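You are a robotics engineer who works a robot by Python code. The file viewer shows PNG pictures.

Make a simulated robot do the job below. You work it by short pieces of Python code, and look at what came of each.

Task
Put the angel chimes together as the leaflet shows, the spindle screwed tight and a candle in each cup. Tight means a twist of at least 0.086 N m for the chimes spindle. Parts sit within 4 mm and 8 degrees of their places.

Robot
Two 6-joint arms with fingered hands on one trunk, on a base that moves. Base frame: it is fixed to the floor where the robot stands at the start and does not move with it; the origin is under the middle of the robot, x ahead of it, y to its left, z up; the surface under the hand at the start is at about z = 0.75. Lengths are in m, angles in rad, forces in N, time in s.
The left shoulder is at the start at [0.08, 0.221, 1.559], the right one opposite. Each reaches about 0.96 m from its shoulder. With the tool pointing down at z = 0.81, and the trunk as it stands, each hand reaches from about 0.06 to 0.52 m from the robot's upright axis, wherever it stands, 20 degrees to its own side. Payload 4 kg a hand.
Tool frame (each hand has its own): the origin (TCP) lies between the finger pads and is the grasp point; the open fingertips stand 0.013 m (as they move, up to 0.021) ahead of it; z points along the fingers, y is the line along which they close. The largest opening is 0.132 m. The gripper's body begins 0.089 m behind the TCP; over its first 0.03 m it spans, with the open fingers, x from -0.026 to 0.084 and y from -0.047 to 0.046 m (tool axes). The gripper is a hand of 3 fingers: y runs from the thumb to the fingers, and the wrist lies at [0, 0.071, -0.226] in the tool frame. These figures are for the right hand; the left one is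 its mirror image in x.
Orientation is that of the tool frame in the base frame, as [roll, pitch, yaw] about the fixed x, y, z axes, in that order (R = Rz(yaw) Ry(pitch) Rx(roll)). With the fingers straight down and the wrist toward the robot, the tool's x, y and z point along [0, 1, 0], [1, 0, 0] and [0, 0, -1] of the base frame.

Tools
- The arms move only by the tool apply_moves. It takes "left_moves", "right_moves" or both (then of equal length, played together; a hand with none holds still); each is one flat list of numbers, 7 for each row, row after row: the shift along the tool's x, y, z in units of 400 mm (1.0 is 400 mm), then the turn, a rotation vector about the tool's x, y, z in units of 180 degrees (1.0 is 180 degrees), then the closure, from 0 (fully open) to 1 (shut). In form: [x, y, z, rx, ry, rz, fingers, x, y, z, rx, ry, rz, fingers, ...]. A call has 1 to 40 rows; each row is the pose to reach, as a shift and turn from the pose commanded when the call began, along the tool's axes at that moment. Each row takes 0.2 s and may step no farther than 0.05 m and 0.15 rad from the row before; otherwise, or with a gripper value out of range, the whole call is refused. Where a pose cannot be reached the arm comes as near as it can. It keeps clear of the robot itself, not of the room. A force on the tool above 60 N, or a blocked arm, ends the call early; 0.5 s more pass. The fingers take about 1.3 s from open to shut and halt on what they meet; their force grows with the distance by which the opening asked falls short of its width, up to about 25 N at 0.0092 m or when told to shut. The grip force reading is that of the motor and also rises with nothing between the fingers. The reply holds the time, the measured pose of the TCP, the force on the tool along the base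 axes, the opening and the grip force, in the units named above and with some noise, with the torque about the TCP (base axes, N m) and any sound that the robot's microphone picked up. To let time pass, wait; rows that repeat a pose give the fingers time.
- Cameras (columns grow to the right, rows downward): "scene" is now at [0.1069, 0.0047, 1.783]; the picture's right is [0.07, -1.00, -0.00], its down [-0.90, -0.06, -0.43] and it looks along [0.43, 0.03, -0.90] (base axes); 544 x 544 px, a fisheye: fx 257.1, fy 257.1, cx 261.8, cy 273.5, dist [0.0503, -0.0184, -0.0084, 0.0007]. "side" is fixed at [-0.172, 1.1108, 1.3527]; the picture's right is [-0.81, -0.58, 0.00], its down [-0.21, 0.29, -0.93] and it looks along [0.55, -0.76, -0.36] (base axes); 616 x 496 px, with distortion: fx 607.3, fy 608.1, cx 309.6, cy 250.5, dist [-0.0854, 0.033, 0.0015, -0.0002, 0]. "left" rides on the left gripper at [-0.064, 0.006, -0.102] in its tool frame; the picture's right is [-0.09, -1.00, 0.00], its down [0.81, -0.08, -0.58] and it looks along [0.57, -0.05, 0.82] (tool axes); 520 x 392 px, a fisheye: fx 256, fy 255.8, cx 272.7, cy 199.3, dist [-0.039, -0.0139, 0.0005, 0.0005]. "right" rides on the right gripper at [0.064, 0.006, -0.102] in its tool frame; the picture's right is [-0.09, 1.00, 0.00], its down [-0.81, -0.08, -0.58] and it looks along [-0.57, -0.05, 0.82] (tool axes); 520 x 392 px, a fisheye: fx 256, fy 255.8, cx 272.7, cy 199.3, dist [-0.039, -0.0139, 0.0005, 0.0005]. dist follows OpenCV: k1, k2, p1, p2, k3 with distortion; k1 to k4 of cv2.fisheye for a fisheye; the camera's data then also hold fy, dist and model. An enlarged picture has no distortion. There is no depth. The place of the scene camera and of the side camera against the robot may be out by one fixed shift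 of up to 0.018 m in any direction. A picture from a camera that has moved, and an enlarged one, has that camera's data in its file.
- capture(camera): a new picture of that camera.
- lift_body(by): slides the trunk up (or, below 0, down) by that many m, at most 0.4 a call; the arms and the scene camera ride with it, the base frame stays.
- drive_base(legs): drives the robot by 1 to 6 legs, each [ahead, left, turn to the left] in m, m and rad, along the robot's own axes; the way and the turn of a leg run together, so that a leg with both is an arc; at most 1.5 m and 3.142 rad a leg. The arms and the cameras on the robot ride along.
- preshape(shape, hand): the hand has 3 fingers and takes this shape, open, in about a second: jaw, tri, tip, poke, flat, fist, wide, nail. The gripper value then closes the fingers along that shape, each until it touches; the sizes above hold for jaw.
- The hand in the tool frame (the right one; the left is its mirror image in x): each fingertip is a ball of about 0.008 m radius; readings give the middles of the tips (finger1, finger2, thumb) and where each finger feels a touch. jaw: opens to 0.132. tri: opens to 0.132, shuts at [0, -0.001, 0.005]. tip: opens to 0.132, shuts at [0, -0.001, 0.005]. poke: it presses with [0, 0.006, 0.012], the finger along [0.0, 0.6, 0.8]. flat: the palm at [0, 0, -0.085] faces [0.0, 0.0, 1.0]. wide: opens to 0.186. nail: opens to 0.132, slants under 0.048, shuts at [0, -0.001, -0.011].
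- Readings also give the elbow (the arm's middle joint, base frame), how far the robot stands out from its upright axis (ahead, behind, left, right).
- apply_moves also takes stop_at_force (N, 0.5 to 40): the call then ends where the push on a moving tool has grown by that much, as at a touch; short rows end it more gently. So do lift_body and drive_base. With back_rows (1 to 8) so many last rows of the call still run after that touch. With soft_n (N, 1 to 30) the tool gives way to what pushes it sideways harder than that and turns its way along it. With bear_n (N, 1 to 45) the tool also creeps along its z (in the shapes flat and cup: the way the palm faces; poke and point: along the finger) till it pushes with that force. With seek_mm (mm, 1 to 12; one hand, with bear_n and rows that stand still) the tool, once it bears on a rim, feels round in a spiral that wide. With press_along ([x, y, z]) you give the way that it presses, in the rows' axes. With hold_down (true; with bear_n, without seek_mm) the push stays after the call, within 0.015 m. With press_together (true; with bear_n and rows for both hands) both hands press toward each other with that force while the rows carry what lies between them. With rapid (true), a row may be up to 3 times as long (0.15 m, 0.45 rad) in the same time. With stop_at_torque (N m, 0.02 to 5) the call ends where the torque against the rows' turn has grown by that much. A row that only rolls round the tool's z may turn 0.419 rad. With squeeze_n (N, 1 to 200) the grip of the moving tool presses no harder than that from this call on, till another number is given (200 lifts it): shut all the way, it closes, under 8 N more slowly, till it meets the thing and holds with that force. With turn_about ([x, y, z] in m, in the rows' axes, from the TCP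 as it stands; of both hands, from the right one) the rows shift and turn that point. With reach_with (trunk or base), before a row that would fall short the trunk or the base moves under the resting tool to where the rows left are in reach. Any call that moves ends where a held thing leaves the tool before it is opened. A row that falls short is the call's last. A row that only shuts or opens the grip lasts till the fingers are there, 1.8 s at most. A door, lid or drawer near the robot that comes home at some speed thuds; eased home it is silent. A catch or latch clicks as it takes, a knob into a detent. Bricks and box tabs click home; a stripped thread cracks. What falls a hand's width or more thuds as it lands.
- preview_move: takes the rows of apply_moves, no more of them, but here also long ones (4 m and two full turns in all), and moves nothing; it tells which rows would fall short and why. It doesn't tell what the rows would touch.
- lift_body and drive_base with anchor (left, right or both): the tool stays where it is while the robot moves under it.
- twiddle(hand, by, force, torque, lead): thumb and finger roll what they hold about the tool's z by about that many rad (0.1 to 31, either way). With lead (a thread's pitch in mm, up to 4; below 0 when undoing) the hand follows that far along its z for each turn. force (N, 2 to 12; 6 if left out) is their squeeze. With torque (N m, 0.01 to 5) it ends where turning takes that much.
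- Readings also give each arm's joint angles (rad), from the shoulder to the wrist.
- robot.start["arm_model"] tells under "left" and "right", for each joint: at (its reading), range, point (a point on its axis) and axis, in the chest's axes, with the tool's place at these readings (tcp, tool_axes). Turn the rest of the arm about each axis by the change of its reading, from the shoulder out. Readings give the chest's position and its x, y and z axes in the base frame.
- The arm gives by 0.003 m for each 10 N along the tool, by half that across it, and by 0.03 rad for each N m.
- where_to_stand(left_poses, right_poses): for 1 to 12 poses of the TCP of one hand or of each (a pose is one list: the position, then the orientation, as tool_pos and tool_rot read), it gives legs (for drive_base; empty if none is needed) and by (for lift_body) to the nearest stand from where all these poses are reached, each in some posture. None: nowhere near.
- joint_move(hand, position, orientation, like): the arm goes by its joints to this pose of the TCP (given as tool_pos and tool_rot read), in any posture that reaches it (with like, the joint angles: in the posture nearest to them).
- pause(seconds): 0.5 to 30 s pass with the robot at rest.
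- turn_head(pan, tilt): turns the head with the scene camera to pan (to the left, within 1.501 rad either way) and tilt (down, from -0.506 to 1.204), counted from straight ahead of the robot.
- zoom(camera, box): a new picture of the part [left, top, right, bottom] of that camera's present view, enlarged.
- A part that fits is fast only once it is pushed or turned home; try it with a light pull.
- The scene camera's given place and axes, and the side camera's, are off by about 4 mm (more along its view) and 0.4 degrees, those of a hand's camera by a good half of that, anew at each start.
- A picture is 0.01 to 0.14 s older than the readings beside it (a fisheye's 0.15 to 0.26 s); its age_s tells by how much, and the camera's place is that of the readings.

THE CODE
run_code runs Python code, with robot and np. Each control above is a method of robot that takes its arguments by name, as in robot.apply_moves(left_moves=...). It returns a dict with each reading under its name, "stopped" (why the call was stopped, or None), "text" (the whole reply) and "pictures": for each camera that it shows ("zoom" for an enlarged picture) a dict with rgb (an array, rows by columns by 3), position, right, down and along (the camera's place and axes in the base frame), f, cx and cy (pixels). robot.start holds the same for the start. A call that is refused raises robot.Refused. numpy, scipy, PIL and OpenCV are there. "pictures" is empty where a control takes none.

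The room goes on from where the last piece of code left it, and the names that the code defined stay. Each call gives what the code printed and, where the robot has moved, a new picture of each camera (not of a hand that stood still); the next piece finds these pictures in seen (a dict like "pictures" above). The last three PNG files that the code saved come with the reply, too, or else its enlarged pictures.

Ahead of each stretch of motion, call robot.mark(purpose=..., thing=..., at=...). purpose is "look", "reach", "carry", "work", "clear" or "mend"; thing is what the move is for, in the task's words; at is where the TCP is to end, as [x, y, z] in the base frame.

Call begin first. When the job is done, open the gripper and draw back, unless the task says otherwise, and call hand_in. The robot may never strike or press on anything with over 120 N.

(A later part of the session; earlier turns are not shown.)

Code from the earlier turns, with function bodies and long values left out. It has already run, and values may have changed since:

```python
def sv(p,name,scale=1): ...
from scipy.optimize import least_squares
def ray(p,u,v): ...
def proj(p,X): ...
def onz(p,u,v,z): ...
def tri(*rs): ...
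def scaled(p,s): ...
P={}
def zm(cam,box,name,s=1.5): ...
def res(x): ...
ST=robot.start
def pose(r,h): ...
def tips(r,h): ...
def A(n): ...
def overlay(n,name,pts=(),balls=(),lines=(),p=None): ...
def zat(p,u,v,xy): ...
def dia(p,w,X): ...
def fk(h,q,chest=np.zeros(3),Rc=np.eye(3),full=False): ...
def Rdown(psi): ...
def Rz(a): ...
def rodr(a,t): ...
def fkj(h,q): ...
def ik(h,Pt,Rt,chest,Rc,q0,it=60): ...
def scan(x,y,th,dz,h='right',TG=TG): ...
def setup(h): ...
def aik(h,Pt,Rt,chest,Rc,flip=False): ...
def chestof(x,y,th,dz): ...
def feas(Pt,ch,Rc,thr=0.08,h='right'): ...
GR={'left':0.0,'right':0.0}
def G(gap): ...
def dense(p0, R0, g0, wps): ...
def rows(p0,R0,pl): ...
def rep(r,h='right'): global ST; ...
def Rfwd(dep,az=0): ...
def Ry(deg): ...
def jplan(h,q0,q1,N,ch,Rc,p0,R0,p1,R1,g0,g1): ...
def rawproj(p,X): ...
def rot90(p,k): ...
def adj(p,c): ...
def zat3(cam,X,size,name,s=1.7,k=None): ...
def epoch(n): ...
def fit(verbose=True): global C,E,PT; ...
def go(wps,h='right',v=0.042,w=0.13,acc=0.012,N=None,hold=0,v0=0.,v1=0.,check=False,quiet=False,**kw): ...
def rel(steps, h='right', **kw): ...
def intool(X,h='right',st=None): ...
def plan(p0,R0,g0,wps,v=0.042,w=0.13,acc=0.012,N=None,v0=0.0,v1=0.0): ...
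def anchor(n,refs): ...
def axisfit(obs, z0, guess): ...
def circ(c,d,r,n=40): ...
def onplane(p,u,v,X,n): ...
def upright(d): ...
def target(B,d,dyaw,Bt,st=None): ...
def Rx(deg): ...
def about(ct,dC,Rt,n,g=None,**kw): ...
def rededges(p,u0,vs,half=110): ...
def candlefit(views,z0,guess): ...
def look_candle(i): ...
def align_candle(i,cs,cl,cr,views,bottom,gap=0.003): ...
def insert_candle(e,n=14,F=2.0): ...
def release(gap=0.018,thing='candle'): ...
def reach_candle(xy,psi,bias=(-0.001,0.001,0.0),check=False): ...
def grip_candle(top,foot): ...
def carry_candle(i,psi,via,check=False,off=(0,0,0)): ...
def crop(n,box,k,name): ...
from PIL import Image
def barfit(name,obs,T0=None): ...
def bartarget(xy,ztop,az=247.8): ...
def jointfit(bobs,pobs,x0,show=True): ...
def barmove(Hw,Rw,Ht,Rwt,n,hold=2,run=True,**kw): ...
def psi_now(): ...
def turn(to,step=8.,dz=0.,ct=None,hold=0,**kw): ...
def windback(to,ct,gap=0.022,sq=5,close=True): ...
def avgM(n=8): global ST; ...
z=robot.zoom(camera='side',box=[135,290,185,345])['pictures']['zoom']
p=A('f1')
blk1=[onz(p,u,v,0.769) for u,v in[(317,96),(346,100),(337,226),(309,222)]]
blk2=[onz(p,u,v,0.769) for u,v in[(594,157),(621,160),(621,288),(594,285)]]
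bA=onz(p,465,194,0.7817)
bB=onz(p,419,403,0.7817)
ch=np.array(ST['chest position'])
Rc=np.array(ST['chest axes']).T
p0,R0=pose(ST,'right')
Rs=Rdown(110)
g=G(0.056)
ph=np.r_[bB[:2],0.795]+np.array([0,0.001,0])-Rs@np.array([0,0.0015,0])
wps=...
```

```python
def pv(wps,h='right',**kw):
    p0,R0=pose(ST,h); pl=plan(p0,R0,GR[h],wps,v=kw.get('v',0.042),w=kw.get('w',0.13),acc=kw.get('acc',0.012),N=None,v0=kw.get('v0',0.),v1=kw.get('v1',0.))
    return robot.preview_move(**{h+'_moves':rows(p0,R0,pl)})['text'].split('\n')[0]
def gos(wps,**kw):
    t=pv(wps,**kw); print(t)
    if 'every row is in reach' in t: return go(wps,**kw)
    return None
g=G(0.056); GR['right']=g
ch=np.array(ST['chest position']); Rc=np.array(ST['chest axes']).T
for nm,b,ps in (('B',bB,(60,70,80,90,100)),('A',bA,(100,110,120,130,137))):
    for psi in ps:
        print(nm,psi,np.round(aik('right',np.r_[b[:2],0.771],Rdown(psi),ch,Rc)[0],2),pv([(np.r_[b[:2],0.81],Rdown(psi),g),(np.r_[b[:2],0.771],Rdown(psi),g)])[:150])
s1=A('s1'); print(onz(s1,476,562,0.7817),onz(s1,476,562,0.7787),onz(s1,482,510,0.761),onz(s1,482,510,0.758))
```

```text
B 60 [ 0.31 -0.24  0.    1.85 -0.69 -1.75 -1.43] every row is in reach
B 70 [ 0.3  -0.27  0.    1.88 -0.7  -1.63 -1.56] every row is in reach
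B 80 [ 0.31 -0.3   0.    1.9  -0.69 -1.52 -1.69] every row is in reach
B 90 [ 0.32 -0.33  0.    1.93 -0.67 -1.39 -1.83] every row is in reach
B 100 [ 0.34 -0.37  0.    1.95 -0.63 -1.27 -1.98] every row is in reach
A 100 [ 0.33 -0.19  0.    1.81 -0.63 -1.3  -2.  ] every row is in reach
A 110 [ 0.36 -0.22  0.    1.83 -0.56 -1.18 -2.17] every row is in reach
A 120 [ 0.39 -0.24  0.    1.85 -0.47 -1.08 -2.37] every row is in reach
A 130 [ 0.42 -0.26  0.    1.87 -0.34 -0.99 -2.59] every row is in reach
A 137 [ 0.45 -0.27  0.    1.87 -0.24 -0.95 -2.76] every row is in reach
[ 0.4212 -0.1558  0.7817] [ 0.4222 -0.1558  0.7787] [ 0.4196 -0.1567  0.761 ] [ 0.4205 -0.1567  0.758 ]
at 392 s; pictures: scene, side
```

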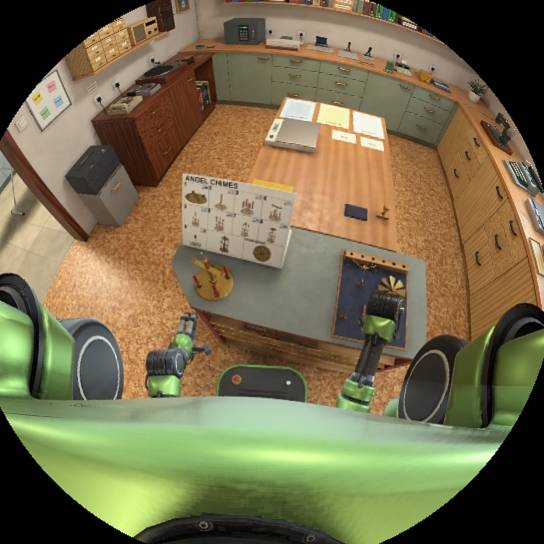

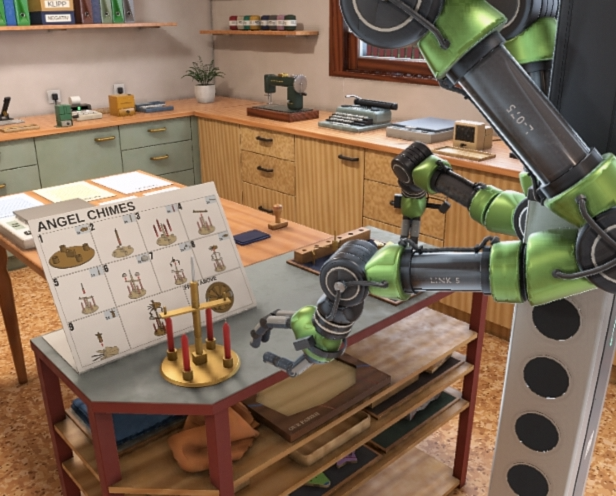

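```python
Rs=Rdown(90); bBr=np.array([0.4207,-0.1563]); ph=np.r_[bBr,0.780]-Rs@np.array([0,0.0011,0])
r=gos([(ph+[0,0,0.03],Rs,g,0.012),(ph,Rs,g)],v=0.02,v1=(0.015,0.008),hold=2)
zat3('right',np.r_[bBr,0.772],0.11,'s1')
overlay('s1','s1',lines=[circ(np.r_[bBr,0.760],np.array([0,0,1.]),0.0185),circ(np.r_[bBr,0.7807],np.array([0,0,1.]),0.005)])
```

```text
every row is in reach
t=394.6 stop=None right p=[ 0.4222 -0.1548  0.779 ] psi=90.3 z=[ 0.006  -0.0006 -1.    ] F=[0.1, 0.3, 0.5] M=[-0.03, 0.01, 0.0] gap=0.0554 gf=0.1 q=[0.314, -0.346, 0.0, 1.965, -0.667, -1.405, -1.841]
   | left_mean force: [-0.07, 0.01, -0.18] | right_mean force: [-0.2, 0.09, -0.3] | right joints allow a turn about the tool's z of: [0.873, -0.349]
at 395 s; pictures: scene, right, side, s1.png
```

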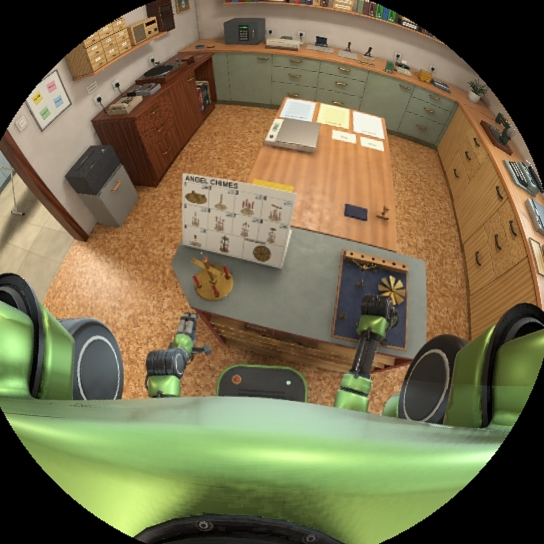

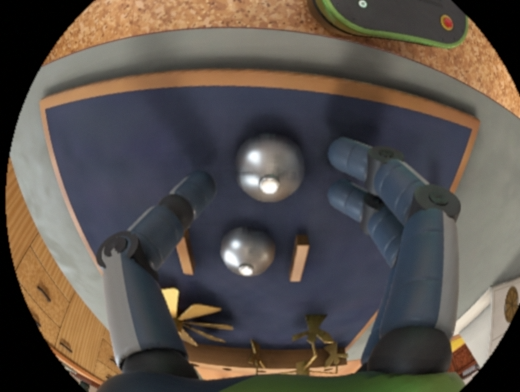

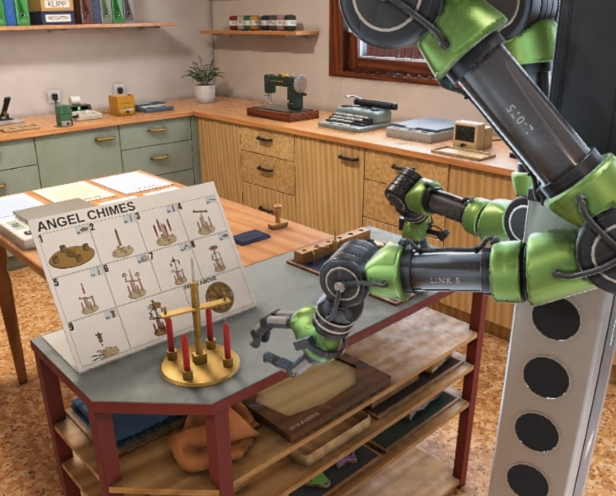

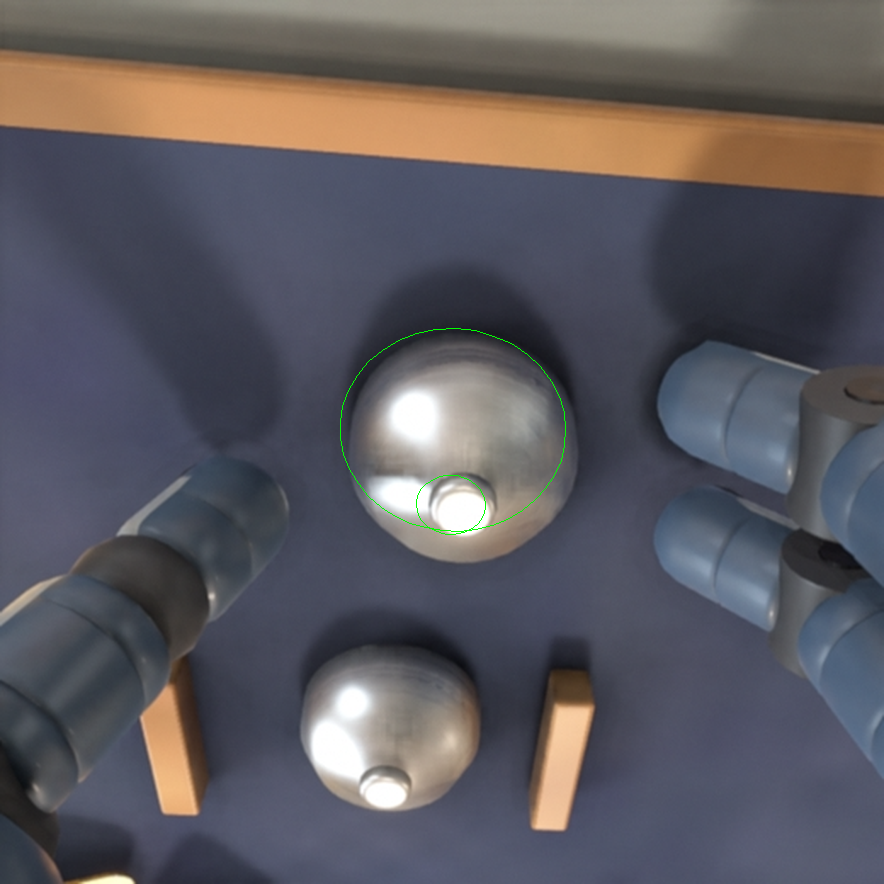

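```python
s1=A('s1'); X=onz(s1,461,510,0.7807); print(X,intool(X)); bAr=onz(s1,385,793,0.7807); print('A',bAr)
gq=G(0.048)
r=rel([(-0.0005,-0.0005,-0.003,0,gq),(-0.001,-0.001,-0.005,0,gq),(-0.001,-0.001,-0.007,0,gq),(-0.001,-0.001,-0.0085,0,gq),(-0.001,-0.001,-0.0095,0,gq),(-0.001,-0.001,-0.0095,0,gq),(-0.001,-0.001,-0.0095,0,gq)],stop_at_force=2)
print(r.get('right_touch'),tips(r,'right'))
zat3('right',np.r_[bBr,0.772],0.11,'s1');
```

```text
[ 0.4216 -0.1549  0.7807] [ 0.0006 -0.0001 -0.0017]
A [ 0.4836 -0.1754  0.7807]
t=396.0 stop=stopped in row 5 (right hand): the force on the tool changed by as much as was asked; the commanded pose now lies on the row's line, as far along as the tool got right p=[ 0.42   -0.1543  0.7729] psi=90.3 z=[ 0.006   0.0006 -1.    ] F=[0.1, -0.5, 0.3] M=[0.05, -0.01, 0.02] gap=0.0476 gf=0.1 q=[0.314, -0.347, 0.0, 1.948, -0.668, -1.389, -1.831]
   | right_touch: [[0.0152, 0.0323, 0.0139], -, -] | right joints allow a turn about the tool's z of: [0.873, -0.175] | stopped in row 5 (right hand): the force on the tool changed by as much as was asked; the commanded pose now lies on the row's line, as far along as the tool got
[[0.0152, 0.0323, 0.0139], None, None] [[ 0.4086 -0.1217  0.7682]
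 [ 0.4322 -0.1224  0.7679]
 [ 0.4206 -0.1874  0.7691]]
at 396 s; pictures: scene, right, side, s1.png
```

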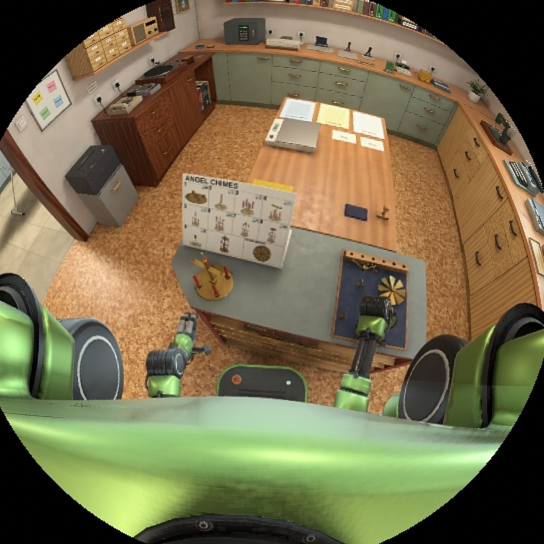

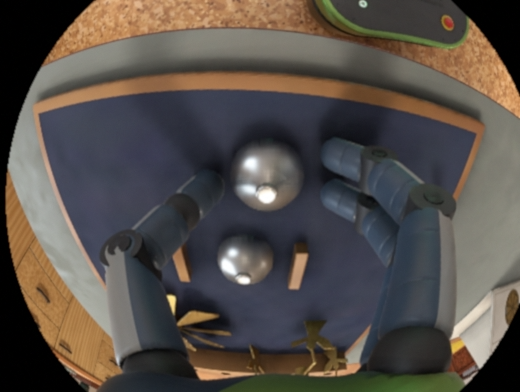

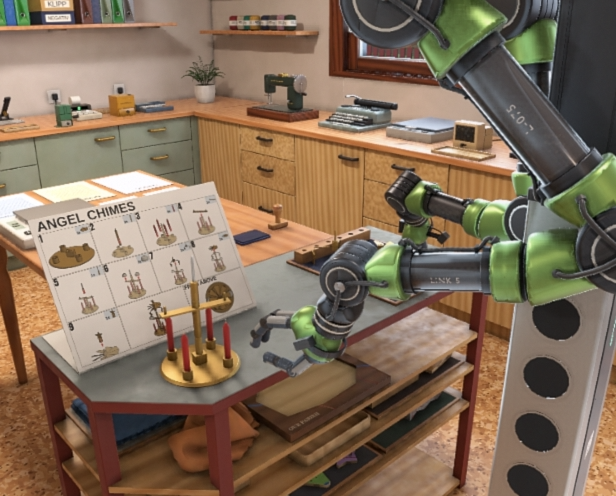

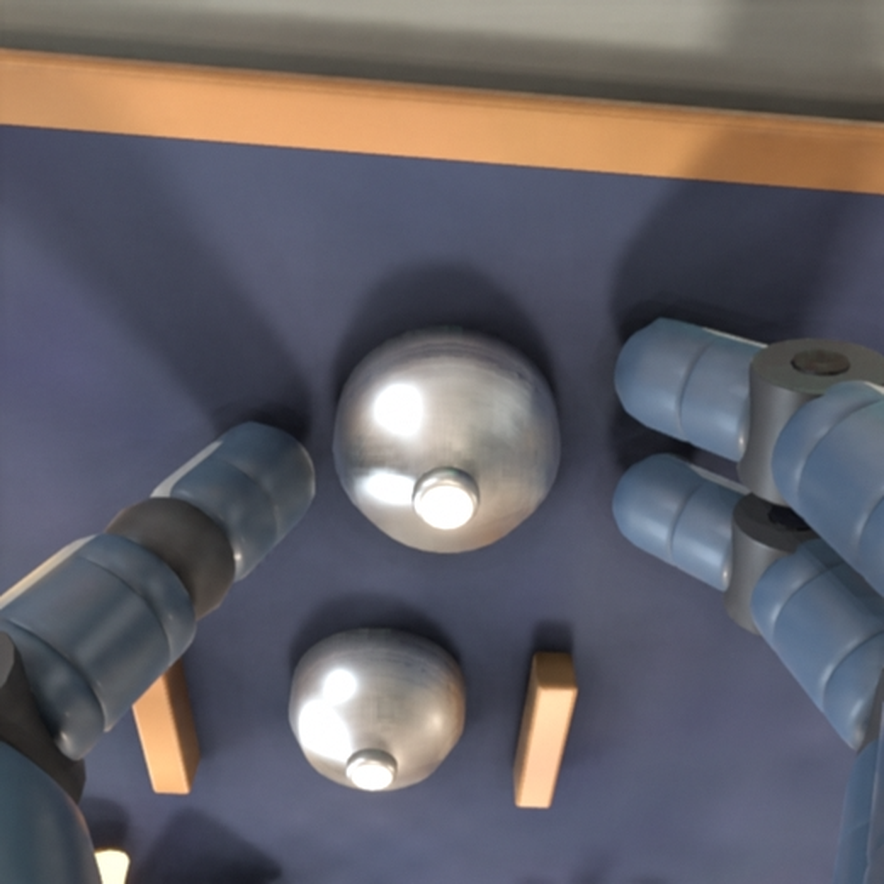

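```python
r=rel([(0,0,0,0,G(0.02))],squeeze_n=5)
print(r.get('right_touch'),r['right_fingertips'])
zat3('right',np.r_[bBr,0.772],0.11,'s1');
```

```text
t=397.0 stop=None right p=[ 0.42   -0.1542  0.773 ] psi=90.3 z=[ 0.006   0.0006 -1.    ] F=[0.3, 0.7, 0.8] M=[0.03, 0.0, 0.01] gap=0.029 gf=4.8 q=[0.314, -0.347, 0.0, 1.948, -0.668, -1.389, -1.829]
   | left_mean force: [0.27, -0.26, 0.24] | right_mean force: [-0.1, 0.05, 1.03] | right_touch: [[0.0108, 0.0184, 0.0079], [-0.0093, 0.0172, 0.0071], [0.0, -0.0159, 0.007]] | right joints allow a turn about the tool's z of: [0.873, -0.175]
[[0.0108, 0.0184, 0.0079], [-0.0093, 0.0172, 0.0071], [0.0, -0.0159, 0.007]] [[0.012, 0.023, 0.0054], [-0.0117, 0.0235, 0.0052], [-0.0008, -0.022, 0.0047]]
at 397 s; pictures: scene, right, side, s1.png
```

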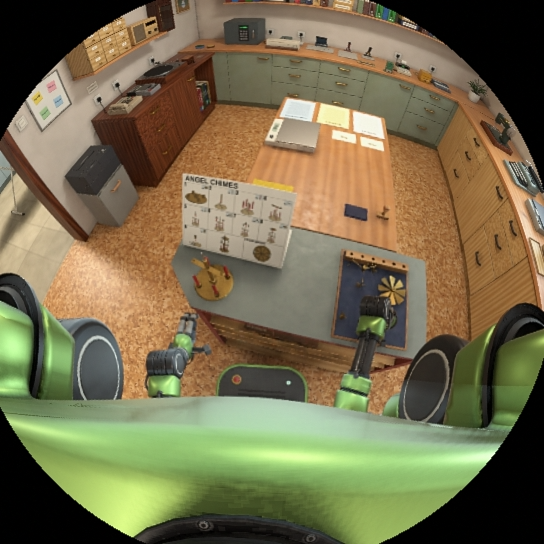

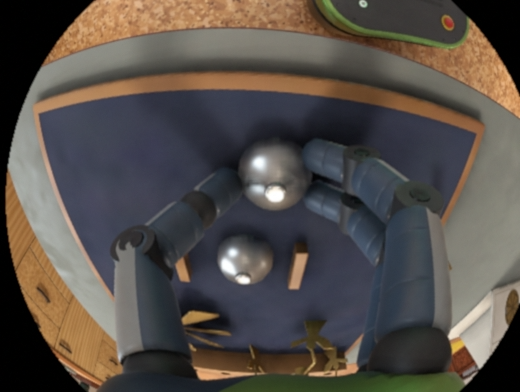

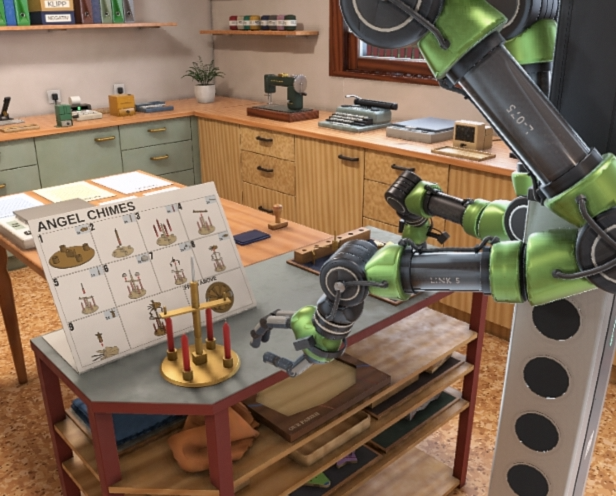

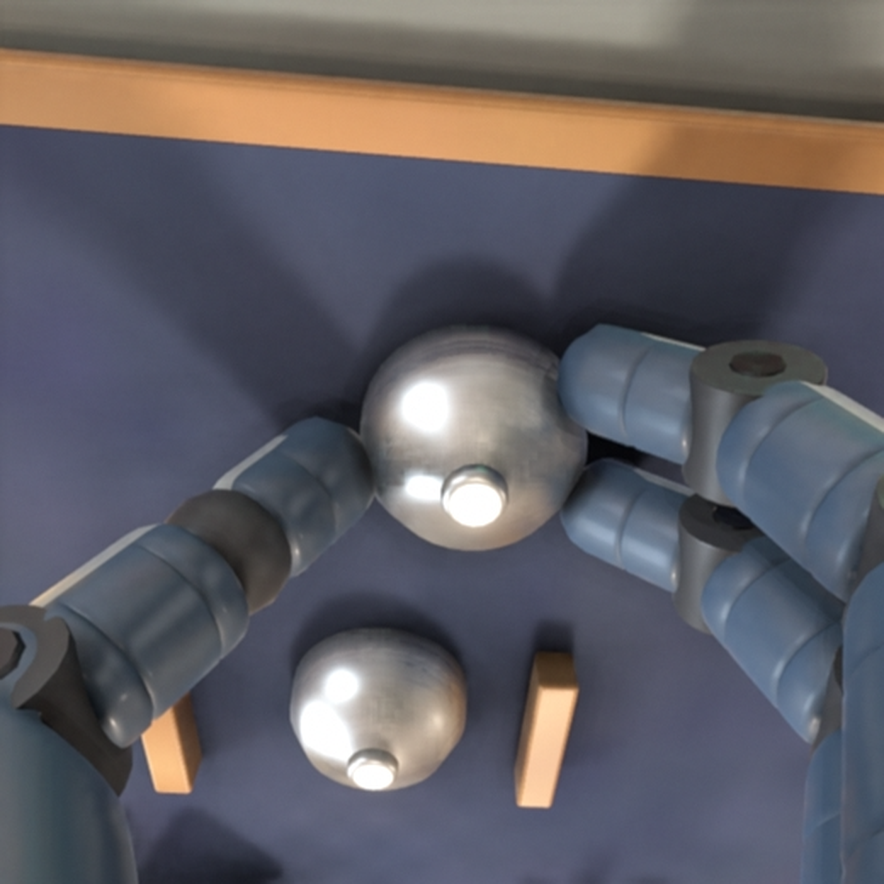

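```python
p0,R0=pose(ST,'right'); P['s0']=P['s1']; X0=R0.T@(np.r_[bBr,0.772]-p0)
pinN=tri(ray(A('b2'),313,697),ray(A('b3'),772,413))[0]; pinF=tri(ray(A('b2'),85,727),ray(A('b3'),279,527))[0]; tipS=tri(ray(A('b2'),183,481),ray(A('b3'),503,111))[0]; print(pinN,pinF,tipS,np.degrees(np.arctan2(*(pinF-pinN)[1::-1])))
robot.mark(purpose='carry',thing='bell',at=[float(pinN[0]),float(pinN[1]),0.889])
r=go([(p0+[0,0,0.022],R0,GR['right'])],v=0.01,acc=0.004,hold=2)
print(r.get('right_touch'),r['right_fingertips'])
p,R=pose(ST,'right'); zat3('right',p+R@X0,0.11,'s1');
```

```text
[0.5504 0.3715 0.8884] [0.5972 0.4752 0.888 ] [0.5747 0.4228 0.9735] 65.70676440799683
t=398.4 stop=stopped in row 5 (right hand): the held thing left the tool; the commanded pose is now the measured one right p=[ 0.4206 -0.1529  0.7873] psi=90.3 z=[ 0.006  -0.0006 -1.    ] F=[0.5, 0.0, -0.7] M=[-0.01, 0.01, -0.03] gap=0.0193 gf=5.0 q=[0.318, -0.351, 0.0, 1.995, -0.663, -1.422, -1.859]
   | right joints allow a turn about the tool's z of: [0.873, -0.175] | stopped in row 5 (right hand): the held thing left the tool; the commanded pose is now the measured one
None [[0.0116, 0.0157, 0.0041], [-0.0119, 0.0154, 0.0034], [0.0002, -0.015, 0.003]]
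at 398 s; pictures: scene, right, side, s1.png
```

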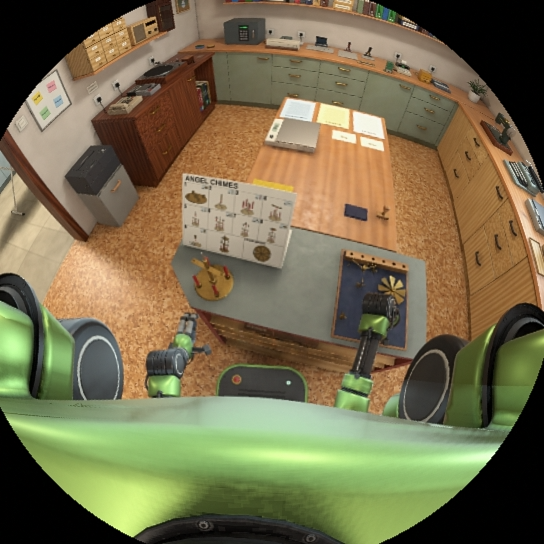

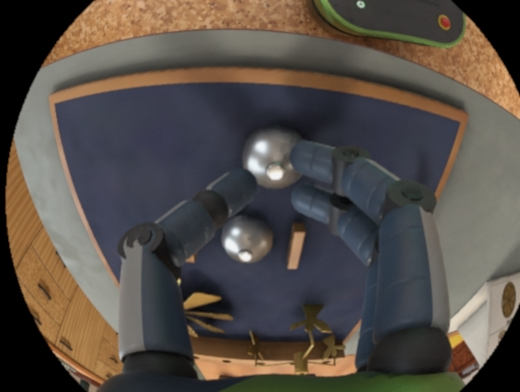

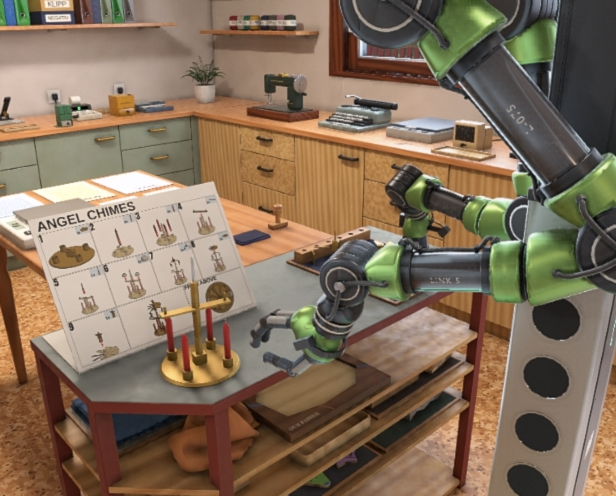

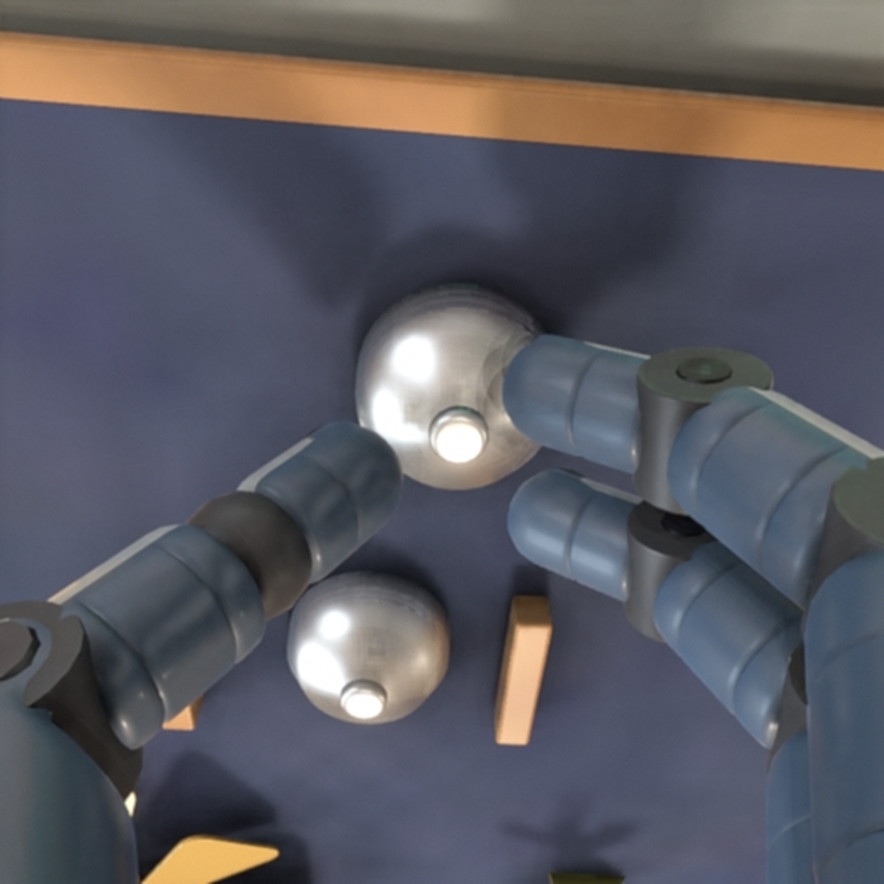

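```python
for k,v in P.items():
    st=v.get('st')
    if st is not None and st.get('right_shape')=='nail': print(k,v['cam'],st['time'],st['right_tool_pos'],st['right_finger_gap'],st['right_fingertips'],st.get('right_touch'))
print([k for k in P])
```

```text
r14 right 134.7 [0.444, -0.2513, 0.8259] 0.132 [[0.0113, 0.0737, 0.005], [-0.0117, 0.0744, 0.0048], [-0.0001, -0.0756, 0.0037]] None
s14 side 134.7 [0.444, -0.2513, 0.8259] 0.132 [[0.0113, 0.0737, 0.005], [-0.0117, 0.0744, 0.0048], [-0.0001, -0.0756, 0.0037]] None
r15 right 142.4 [0.4323, -0.2491, 0.7558] 0.0122 [[0.0117, 0.0132, -0.0116], [-0.0125, 0.0133, -0.0102], [0.0, -0.0129, -0.0133]] [[0.0119, 0.0081, -0.0047], [-0.0114, 0.0072, -0.0063], [0.0001, -0.0099, -0.0063]]
h15 scene 137.3 [0.4384, -0.2512, 0.7826] 0.0273 [[0.0123, 0.0211, -0.0103], [-0.012, 0.0216, -0.0114], [-0.0002, -0.0229, -0.0119]] None
s15 side 137.3 [0.4384, -0.2512, 0.7826] 0.0273 [[0.0123, 0.0211, -0.0103], [-0.012, 0.0216, -0.0114], [-0.0002, -0.0229, -0.0119]] None
r16 right 144.2 [0.4331, -0.2503, 0.789] 0.0 [[0.0125, 0.0073, -0.0112], [-0.0126, 0.0072, -0.0114], [0.0002, -0.0077, -0.0117]] None
r17 right 144.2 [0.4331, -0.2503, 0.789] 0.0 [[0.0125, 0.0073, -0.0112], [-0.0126, 0.0072, -0.0114], [0.0002, -0.0077, -0.0117]] None
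['s_a', 's_b', 'h_c', 'post_s', 'post_r', 'base_s', 'base_h', 'r1', 'r2', 'l1', 's_lt', 's_rt', 'h_rt', 'leaf_s', 'tab', 'tab_s', 'fa', 'fin', 'st2', 'h2_base', 'l2_base', 'r2_tray', 'l3_base', 'r3_post', 'h3_base', 's3_r', 's3_l', 'r3_f', 'r4', 's4', 'r5', 's6', 'l6', 'r6', 's7', 'l7', 'r7', 's8', 'l8', 's9', 'l9', 'r9', 'l10', 's10', 'r10', 'r11', 's11', 'r12', 's13', 'l13', 'r13', 'r14', 's14', 'r15', 'h15', 's15', 'r16', 'r17', 'r18', 'r19', 'b1', 'b2', 'b3', 'c1', 'c2', 'c3', 'd1', 'd2', 'd3', 'c4', 's1', 's2', 's3', 'e1', 'e2', 'e0', 'e3', 'f1', 'f2', 's0']
at 398 s; pictures: none, as the robot has not moved
```

```python
for n in ('r15','s15','r16'): sv(P[n],n+'.png')
```

```text
at 398 s; pictures: r15.png, s15.png, r16.png
```

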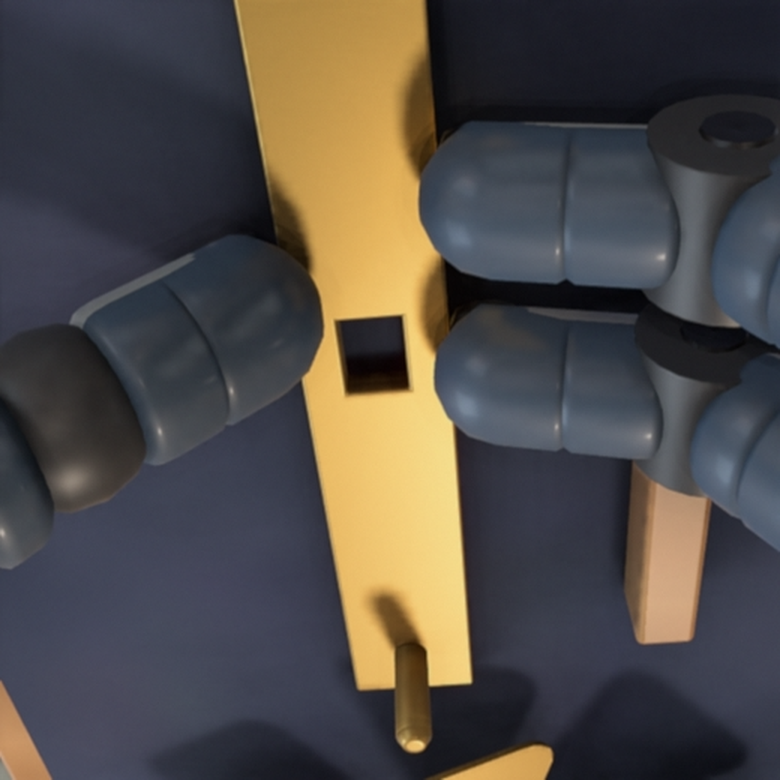

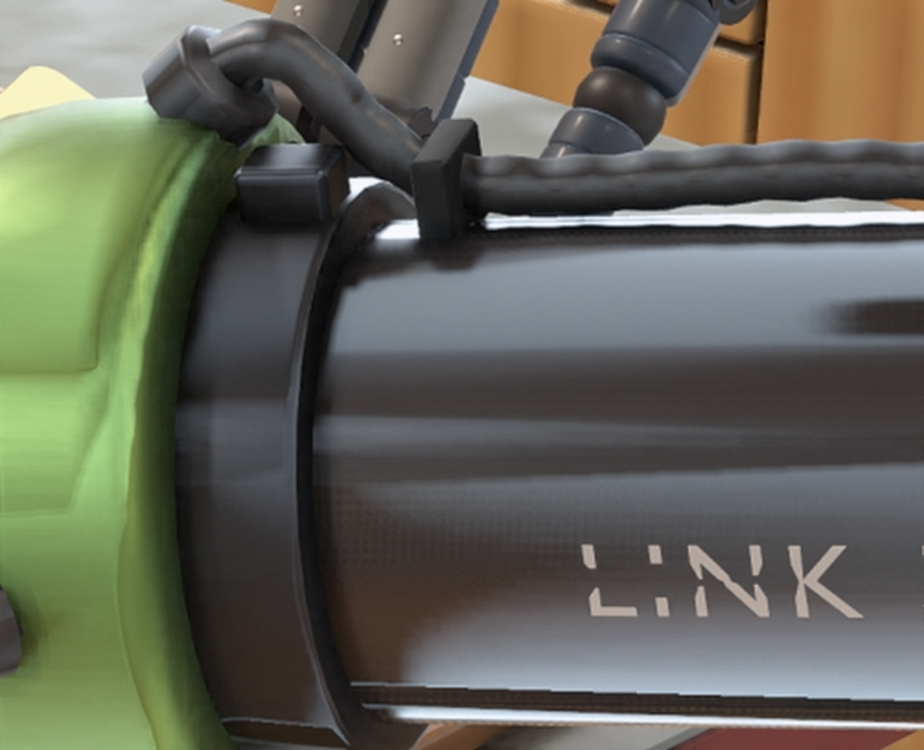

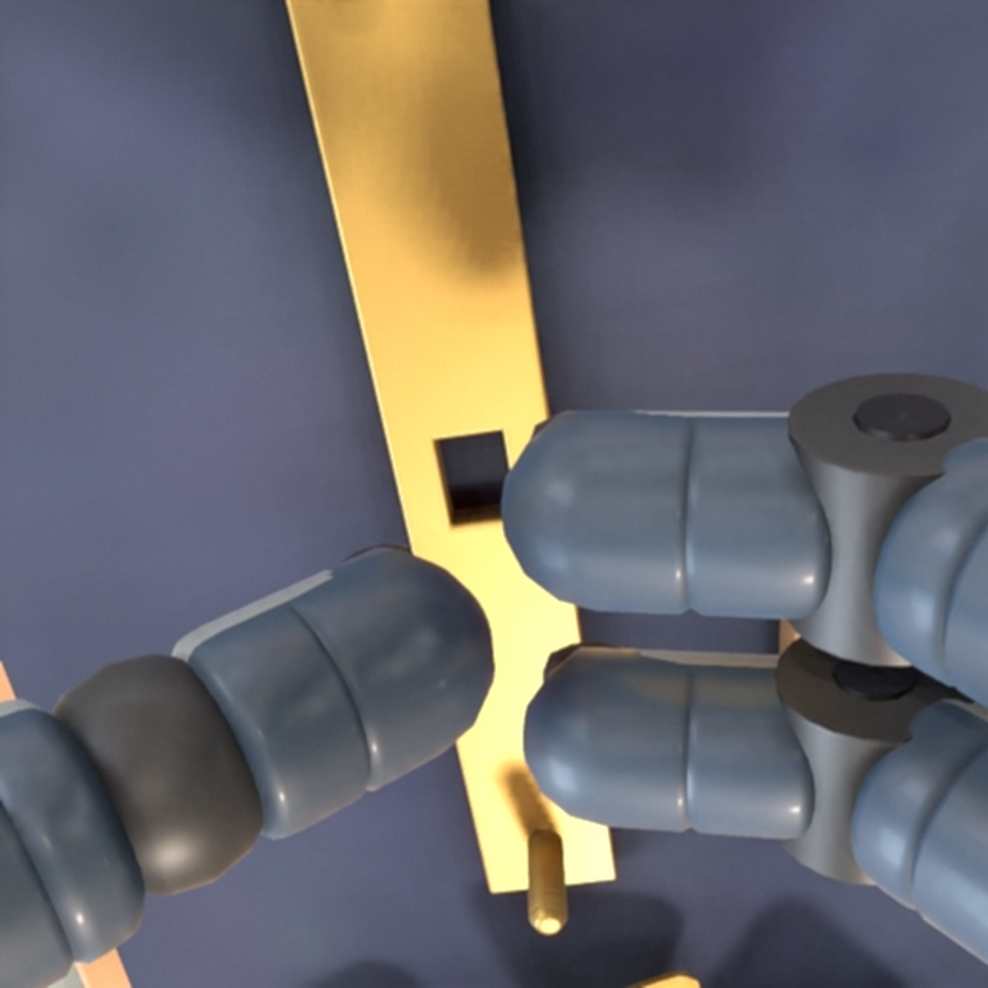

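```python
s1=A('s1'); bBr=onz(s1,459,438,0.7807)[:2]; print(bBr, intool(np.r_[bBr,0.7807]))
zat3('right',np.r_[bAr[:2],0.770],0.055,'g1'); zat3('right',np.r_[bBr,0.770],0.055,'g2');
```

```text
[ 0.4197 -0.1526] [0.001  0.0003 0.0066]
at 398 s; pictures: g1.png, g2.png
```

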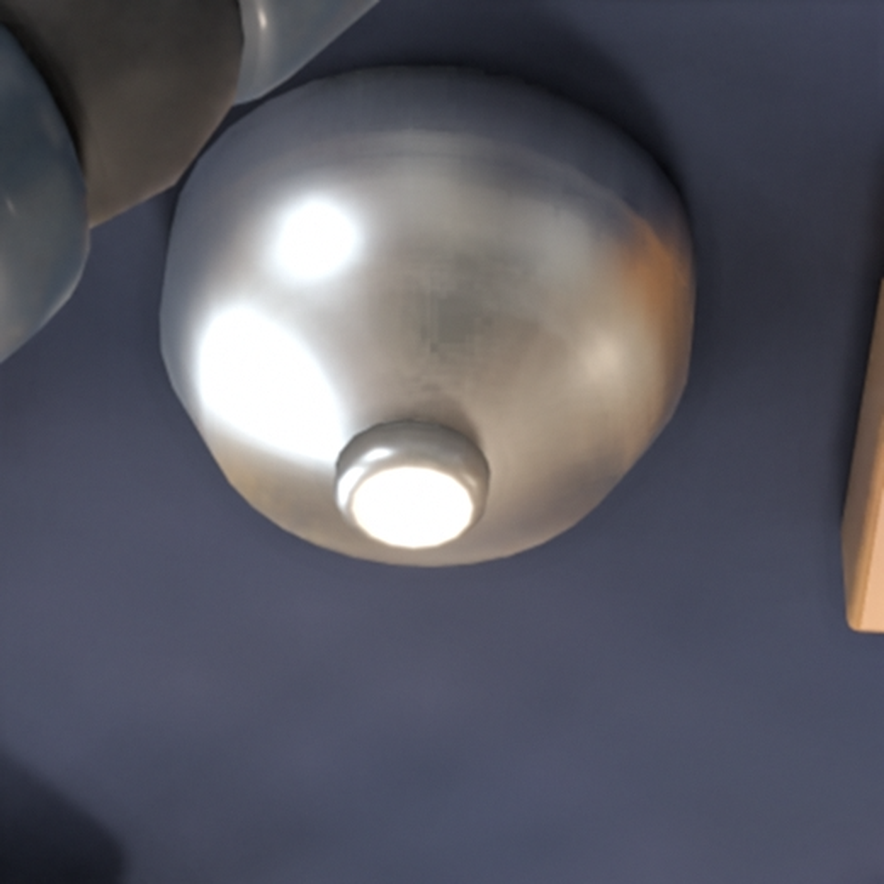

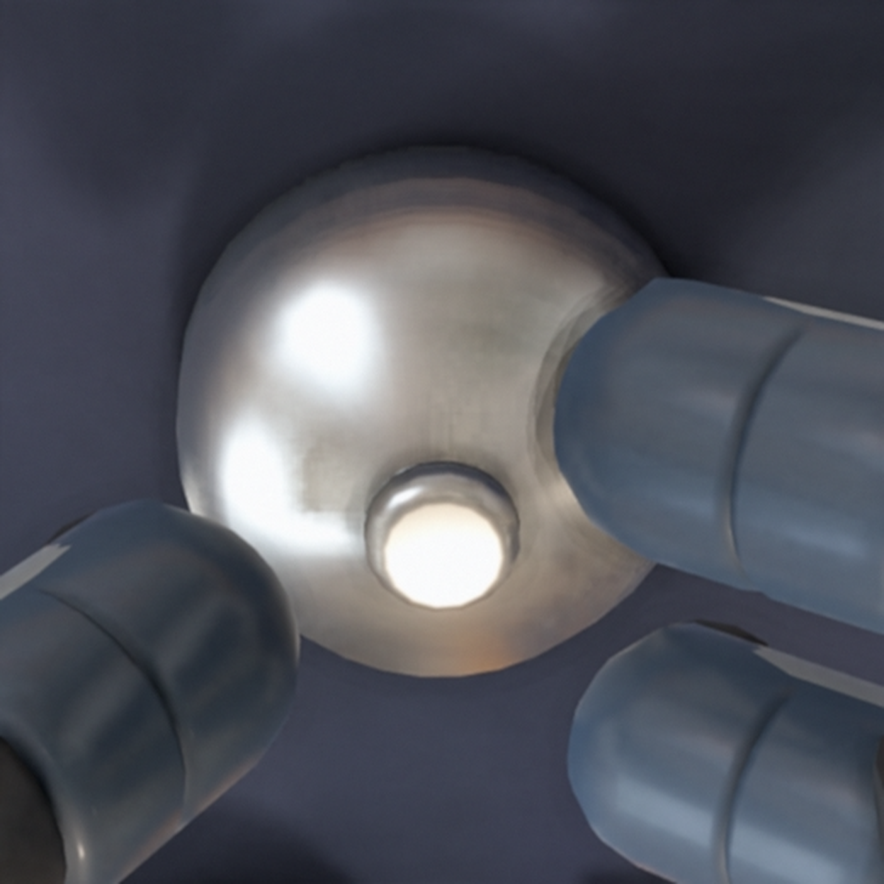

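```python
from scipy.spatial import ConvexHull
g1=A('g1')
sil=np.array([(430,65),(330,76),(240,122),(520,78),(600,112),(660,165),(690,215),(696,270),(692,340),(686,388),(660,432),(625,476),(570,528),(500,557),(430,566),(350,556),(280,527),(230,482),(195,425),(170,378),(160,325),(166,260),(178,197)],float)
def f(x,ret=False):
    pts=np.vstack([proj(g1,circ(np.array([x[0],x[1],0.760+z]),np.array([0,0,1.]),r,90)) for r,z in ((x[2],0),(x[3],x[4]),(x[5],x[6]))])
    h=ConvexHull(pts); d=(sil@h.equations[:,:2].T+h.equations[:,2]).max(1)
    k=np.array(proj(g1,np.array([x[0],x[1],0.760+x[7]])))-[413,507]
    return np.r_[d,k]
s=least_squares(f,[bAr[0],bAr[1],0.0185,0.016,0.009,0.011,0.016,0.0207],x_scale=0.001); print(np.round(s.x*1000,2),np.round(s.fun,1)); x=s.x
print('slope',np.degrees(np.arctan2(x[2]-x[3],x[4])),np.degrees(np.arctan2(x[3]-x[5],x[6]-x[4])))
```

```text
[ 479.55 -177.05   17.92   17.48    7.34   13.75   14.17   21.08] [-0.7  0.1 -2.1  0.1  1.1  0.4  1.3 -2.2 -1.2  0.8 -1.2  0.5 -0.4 -0.8 -0.1  0.4  0.9 -0.5  0.3  0.5 -0.2  1.3  1.5 -3.2 -0.3]
slope 3.4466157713707246 28.656149335273554
at 398 s; pictures: none, as the robot has not moved
```

```python
p0,R0=pose(ST,'right'); GR['right']=G(0.02)
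robot.mark(purpose='mend',thing='bell',at=[float(bBr[0]),float(bBr[1]),0.771])
gq=G(0.046)
d=np.r_[bBr,0]-(p0+R0@np.array([0,0.0012,0])); d[2]=0
r=rel([(0,0,0,0,gq),(d[0],d[1],-0.005,0,gq),(d[0],d[1],-0.010,0,gq),(d[0],d[1],-0.013,0,gq),(d[0],d[1],-0.015,0,gq),(d[0],d[1],-0.017,0,gq),(d[0],d[1],-0.019,0,gq),(d[0],d[1],-0.020,0,gq)],stop_at_force=3)
print(r.get('right_touch'),tips(r,'right'))
r=rel([(0,0,0,0,G(0.018))]*4,bear_n=5,squeeze_n=14)
print(r.get('right_touch'),r['right_fingertips'],tips(r,'right'))
p,R=pose(ST,'right'); zat3('right',p+R@X0,0.11,'s0');
```

```text
t=400.8 stop=stopped in row 7 (right hand): the force on the tool changed by as much as was asked; the commanded pose now lies on the row's line, as far along as the tool got right p=[ 0.4186 -0.1553  0.7728] psi=90.3 z=[ 0.006  -0.0006 -1.    ] F=[0.1, 0.8, 2.1] M=[-0.01, 0.0, 0.01] gap=0.0458 gf=0.1 q=[0.321, -0.351, 0.0, 1.951, -0.668, -1.386, -1.834]
   | right_touch: [[0.0161, 0.0311, 0.0146], -, [0.0043, -0.0353, 0.0153]] | right joints allow a turn about the tool's z of: [0.873, -0.175] | stopped in row 7 (right hand): the force on the tool changed by as much as was asked; the commanded pose now lies on the row's line, as far along as the tool got
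[[0.0161, 0.0311, 0.0146], None, [0.0043, -0.0353, 0.0153]] [[ 0.4072 -0.1239  0.7678]
 [ 0.4305 -0.1247  0.7677]
 [ 0.4187 -0.1866  0.7691]]
t=402.2 stop=None right p=[ 0.4191 -0.157   0.7729] psi=90.3 z=[ 0.008  -0.0006 -1.    ] F=[-0.6, -0.4, 4.9] M=[0.03, -0.01, -0.02] gap=0.03 gf=13.7 q=[0.323, -0.347, 0.0, 1.946, -0.667, -1.381, -1.834]
   | left_mean force: [0.03, 0.26, 0.05] | right_mean force: [-0.33, 0.18, 3.96] | right_touch: [[0.0095, 0.0172, 0.0073], [-0.0091, 0.0169, 0.0075], [0.0, -0.0157, 0.006]] | right joints allow a turn about the tool's z of: [0.873, -0.349]
[[0.0095, 0.0172, 0.0073], [-0.0091, 0.0169, 0.0075], [0.0, -0.0157, 0.006]] [[0.0117, 0.0213, 0.0046], [-0.0121, 0.0221, 0.0045], [-0.0001, -0.022, 0.0035]] [[ 0.4073 -0.1358  0.7682]
 [ 0.4311 -0.1348  0.7685]
 [ 0.4193 -0.179   0.7694]]
at 402 s; pictures: scene, right, side, s0.png
```

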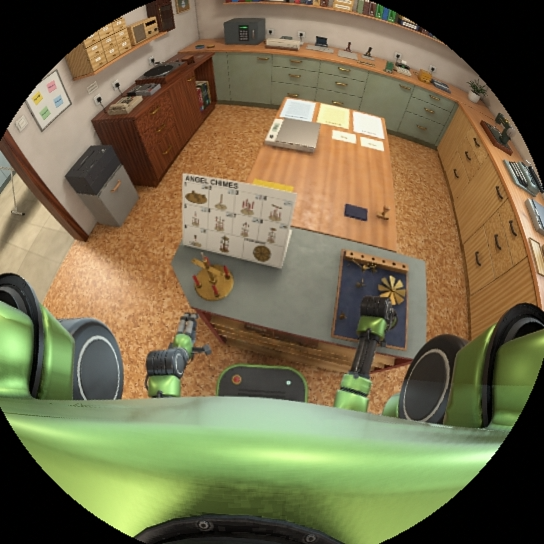

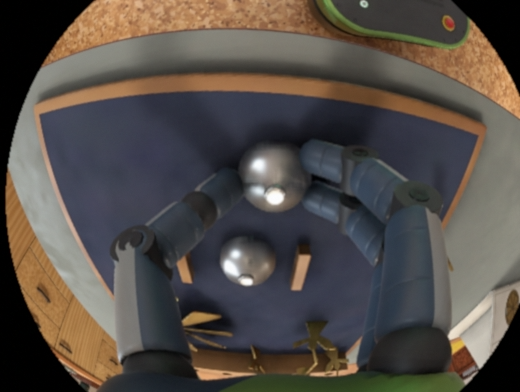

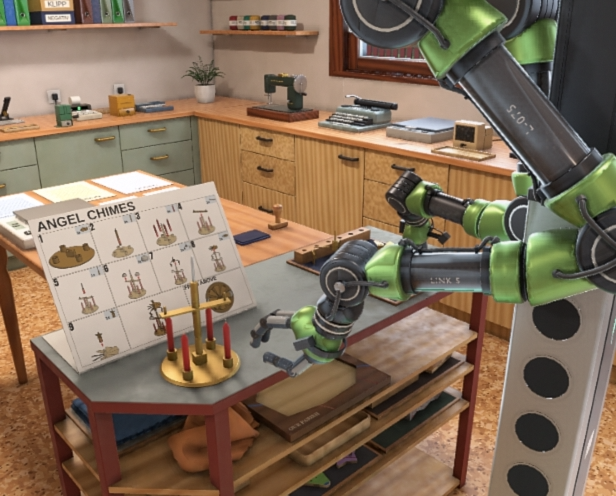

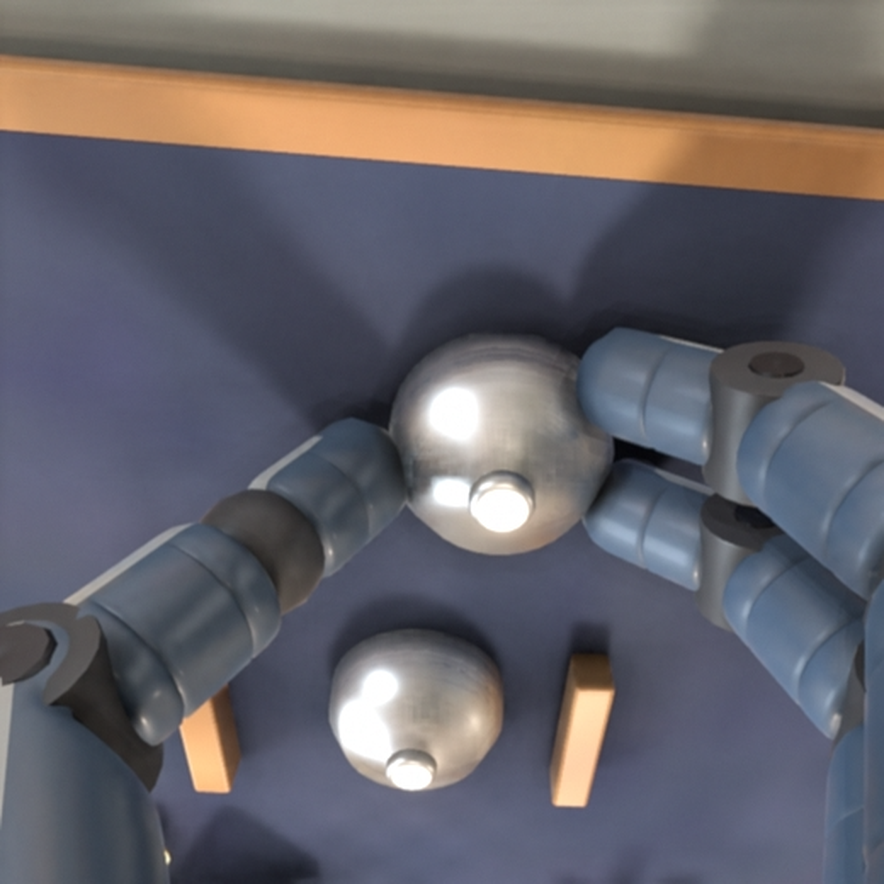

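```python
g=GR['right']
r=rel([(0,0,0.002,0,g),(0,0,0.004,0,g),(0,0,0.006,0,g),(0,0,0.006,0,g),(0,0,0.006,0,g),(0,0,0.006,0,g)])
print(r.get('right_touch'),r['right_fingertips'],tips(r,'right'))
p,R=pose(ST,'right'); zat3('right',p+R@X0,0.11,'s1');
```

```text
t=403.5 stop=None right p=[ 0.4195 -0.1536  0.7768] psi=90.3 z=[ 0.008  -0.0006 -1.    ] F=[-0.2, -0.1, 3.4] M=[0.05, 0.01, -0.02] gap=0.0243 gf=13.5 q=[0.325, -0.351, 0.0, 1.965, -0.665, -1.393, -1.845]
   | left_mean force: [-0.33, 0.0, 0.41] | right_mean force: [-0.17, 0.62, 2.98] | right_touch: [[0.0069, 0.016, 0.0116], [-0.0078, 0.016, 0.0105], [-0.0001, -0.013, 0.0052]] | right joints allow a turn about the tool's z of: [0.873, -0.175]
[[0.0069, 0.016, 0.0116], [-0.0078, 0.016, 0.0105], [-0.0001, -0.013, 0.0052]] [[0.0124, 0.0181, 0.0048], [-0.0118, 0.0183, 0.0038], [-0.0002, -0.0178, 0.0033]] [[ 0.4071 -0.1356  0.7719]
 [ 0.4312 -0.1352  0.7731]
 [ 0.4198 -0.1714  0.7735]]
at 404 s; pictures: scene, right, side, s1.png
```

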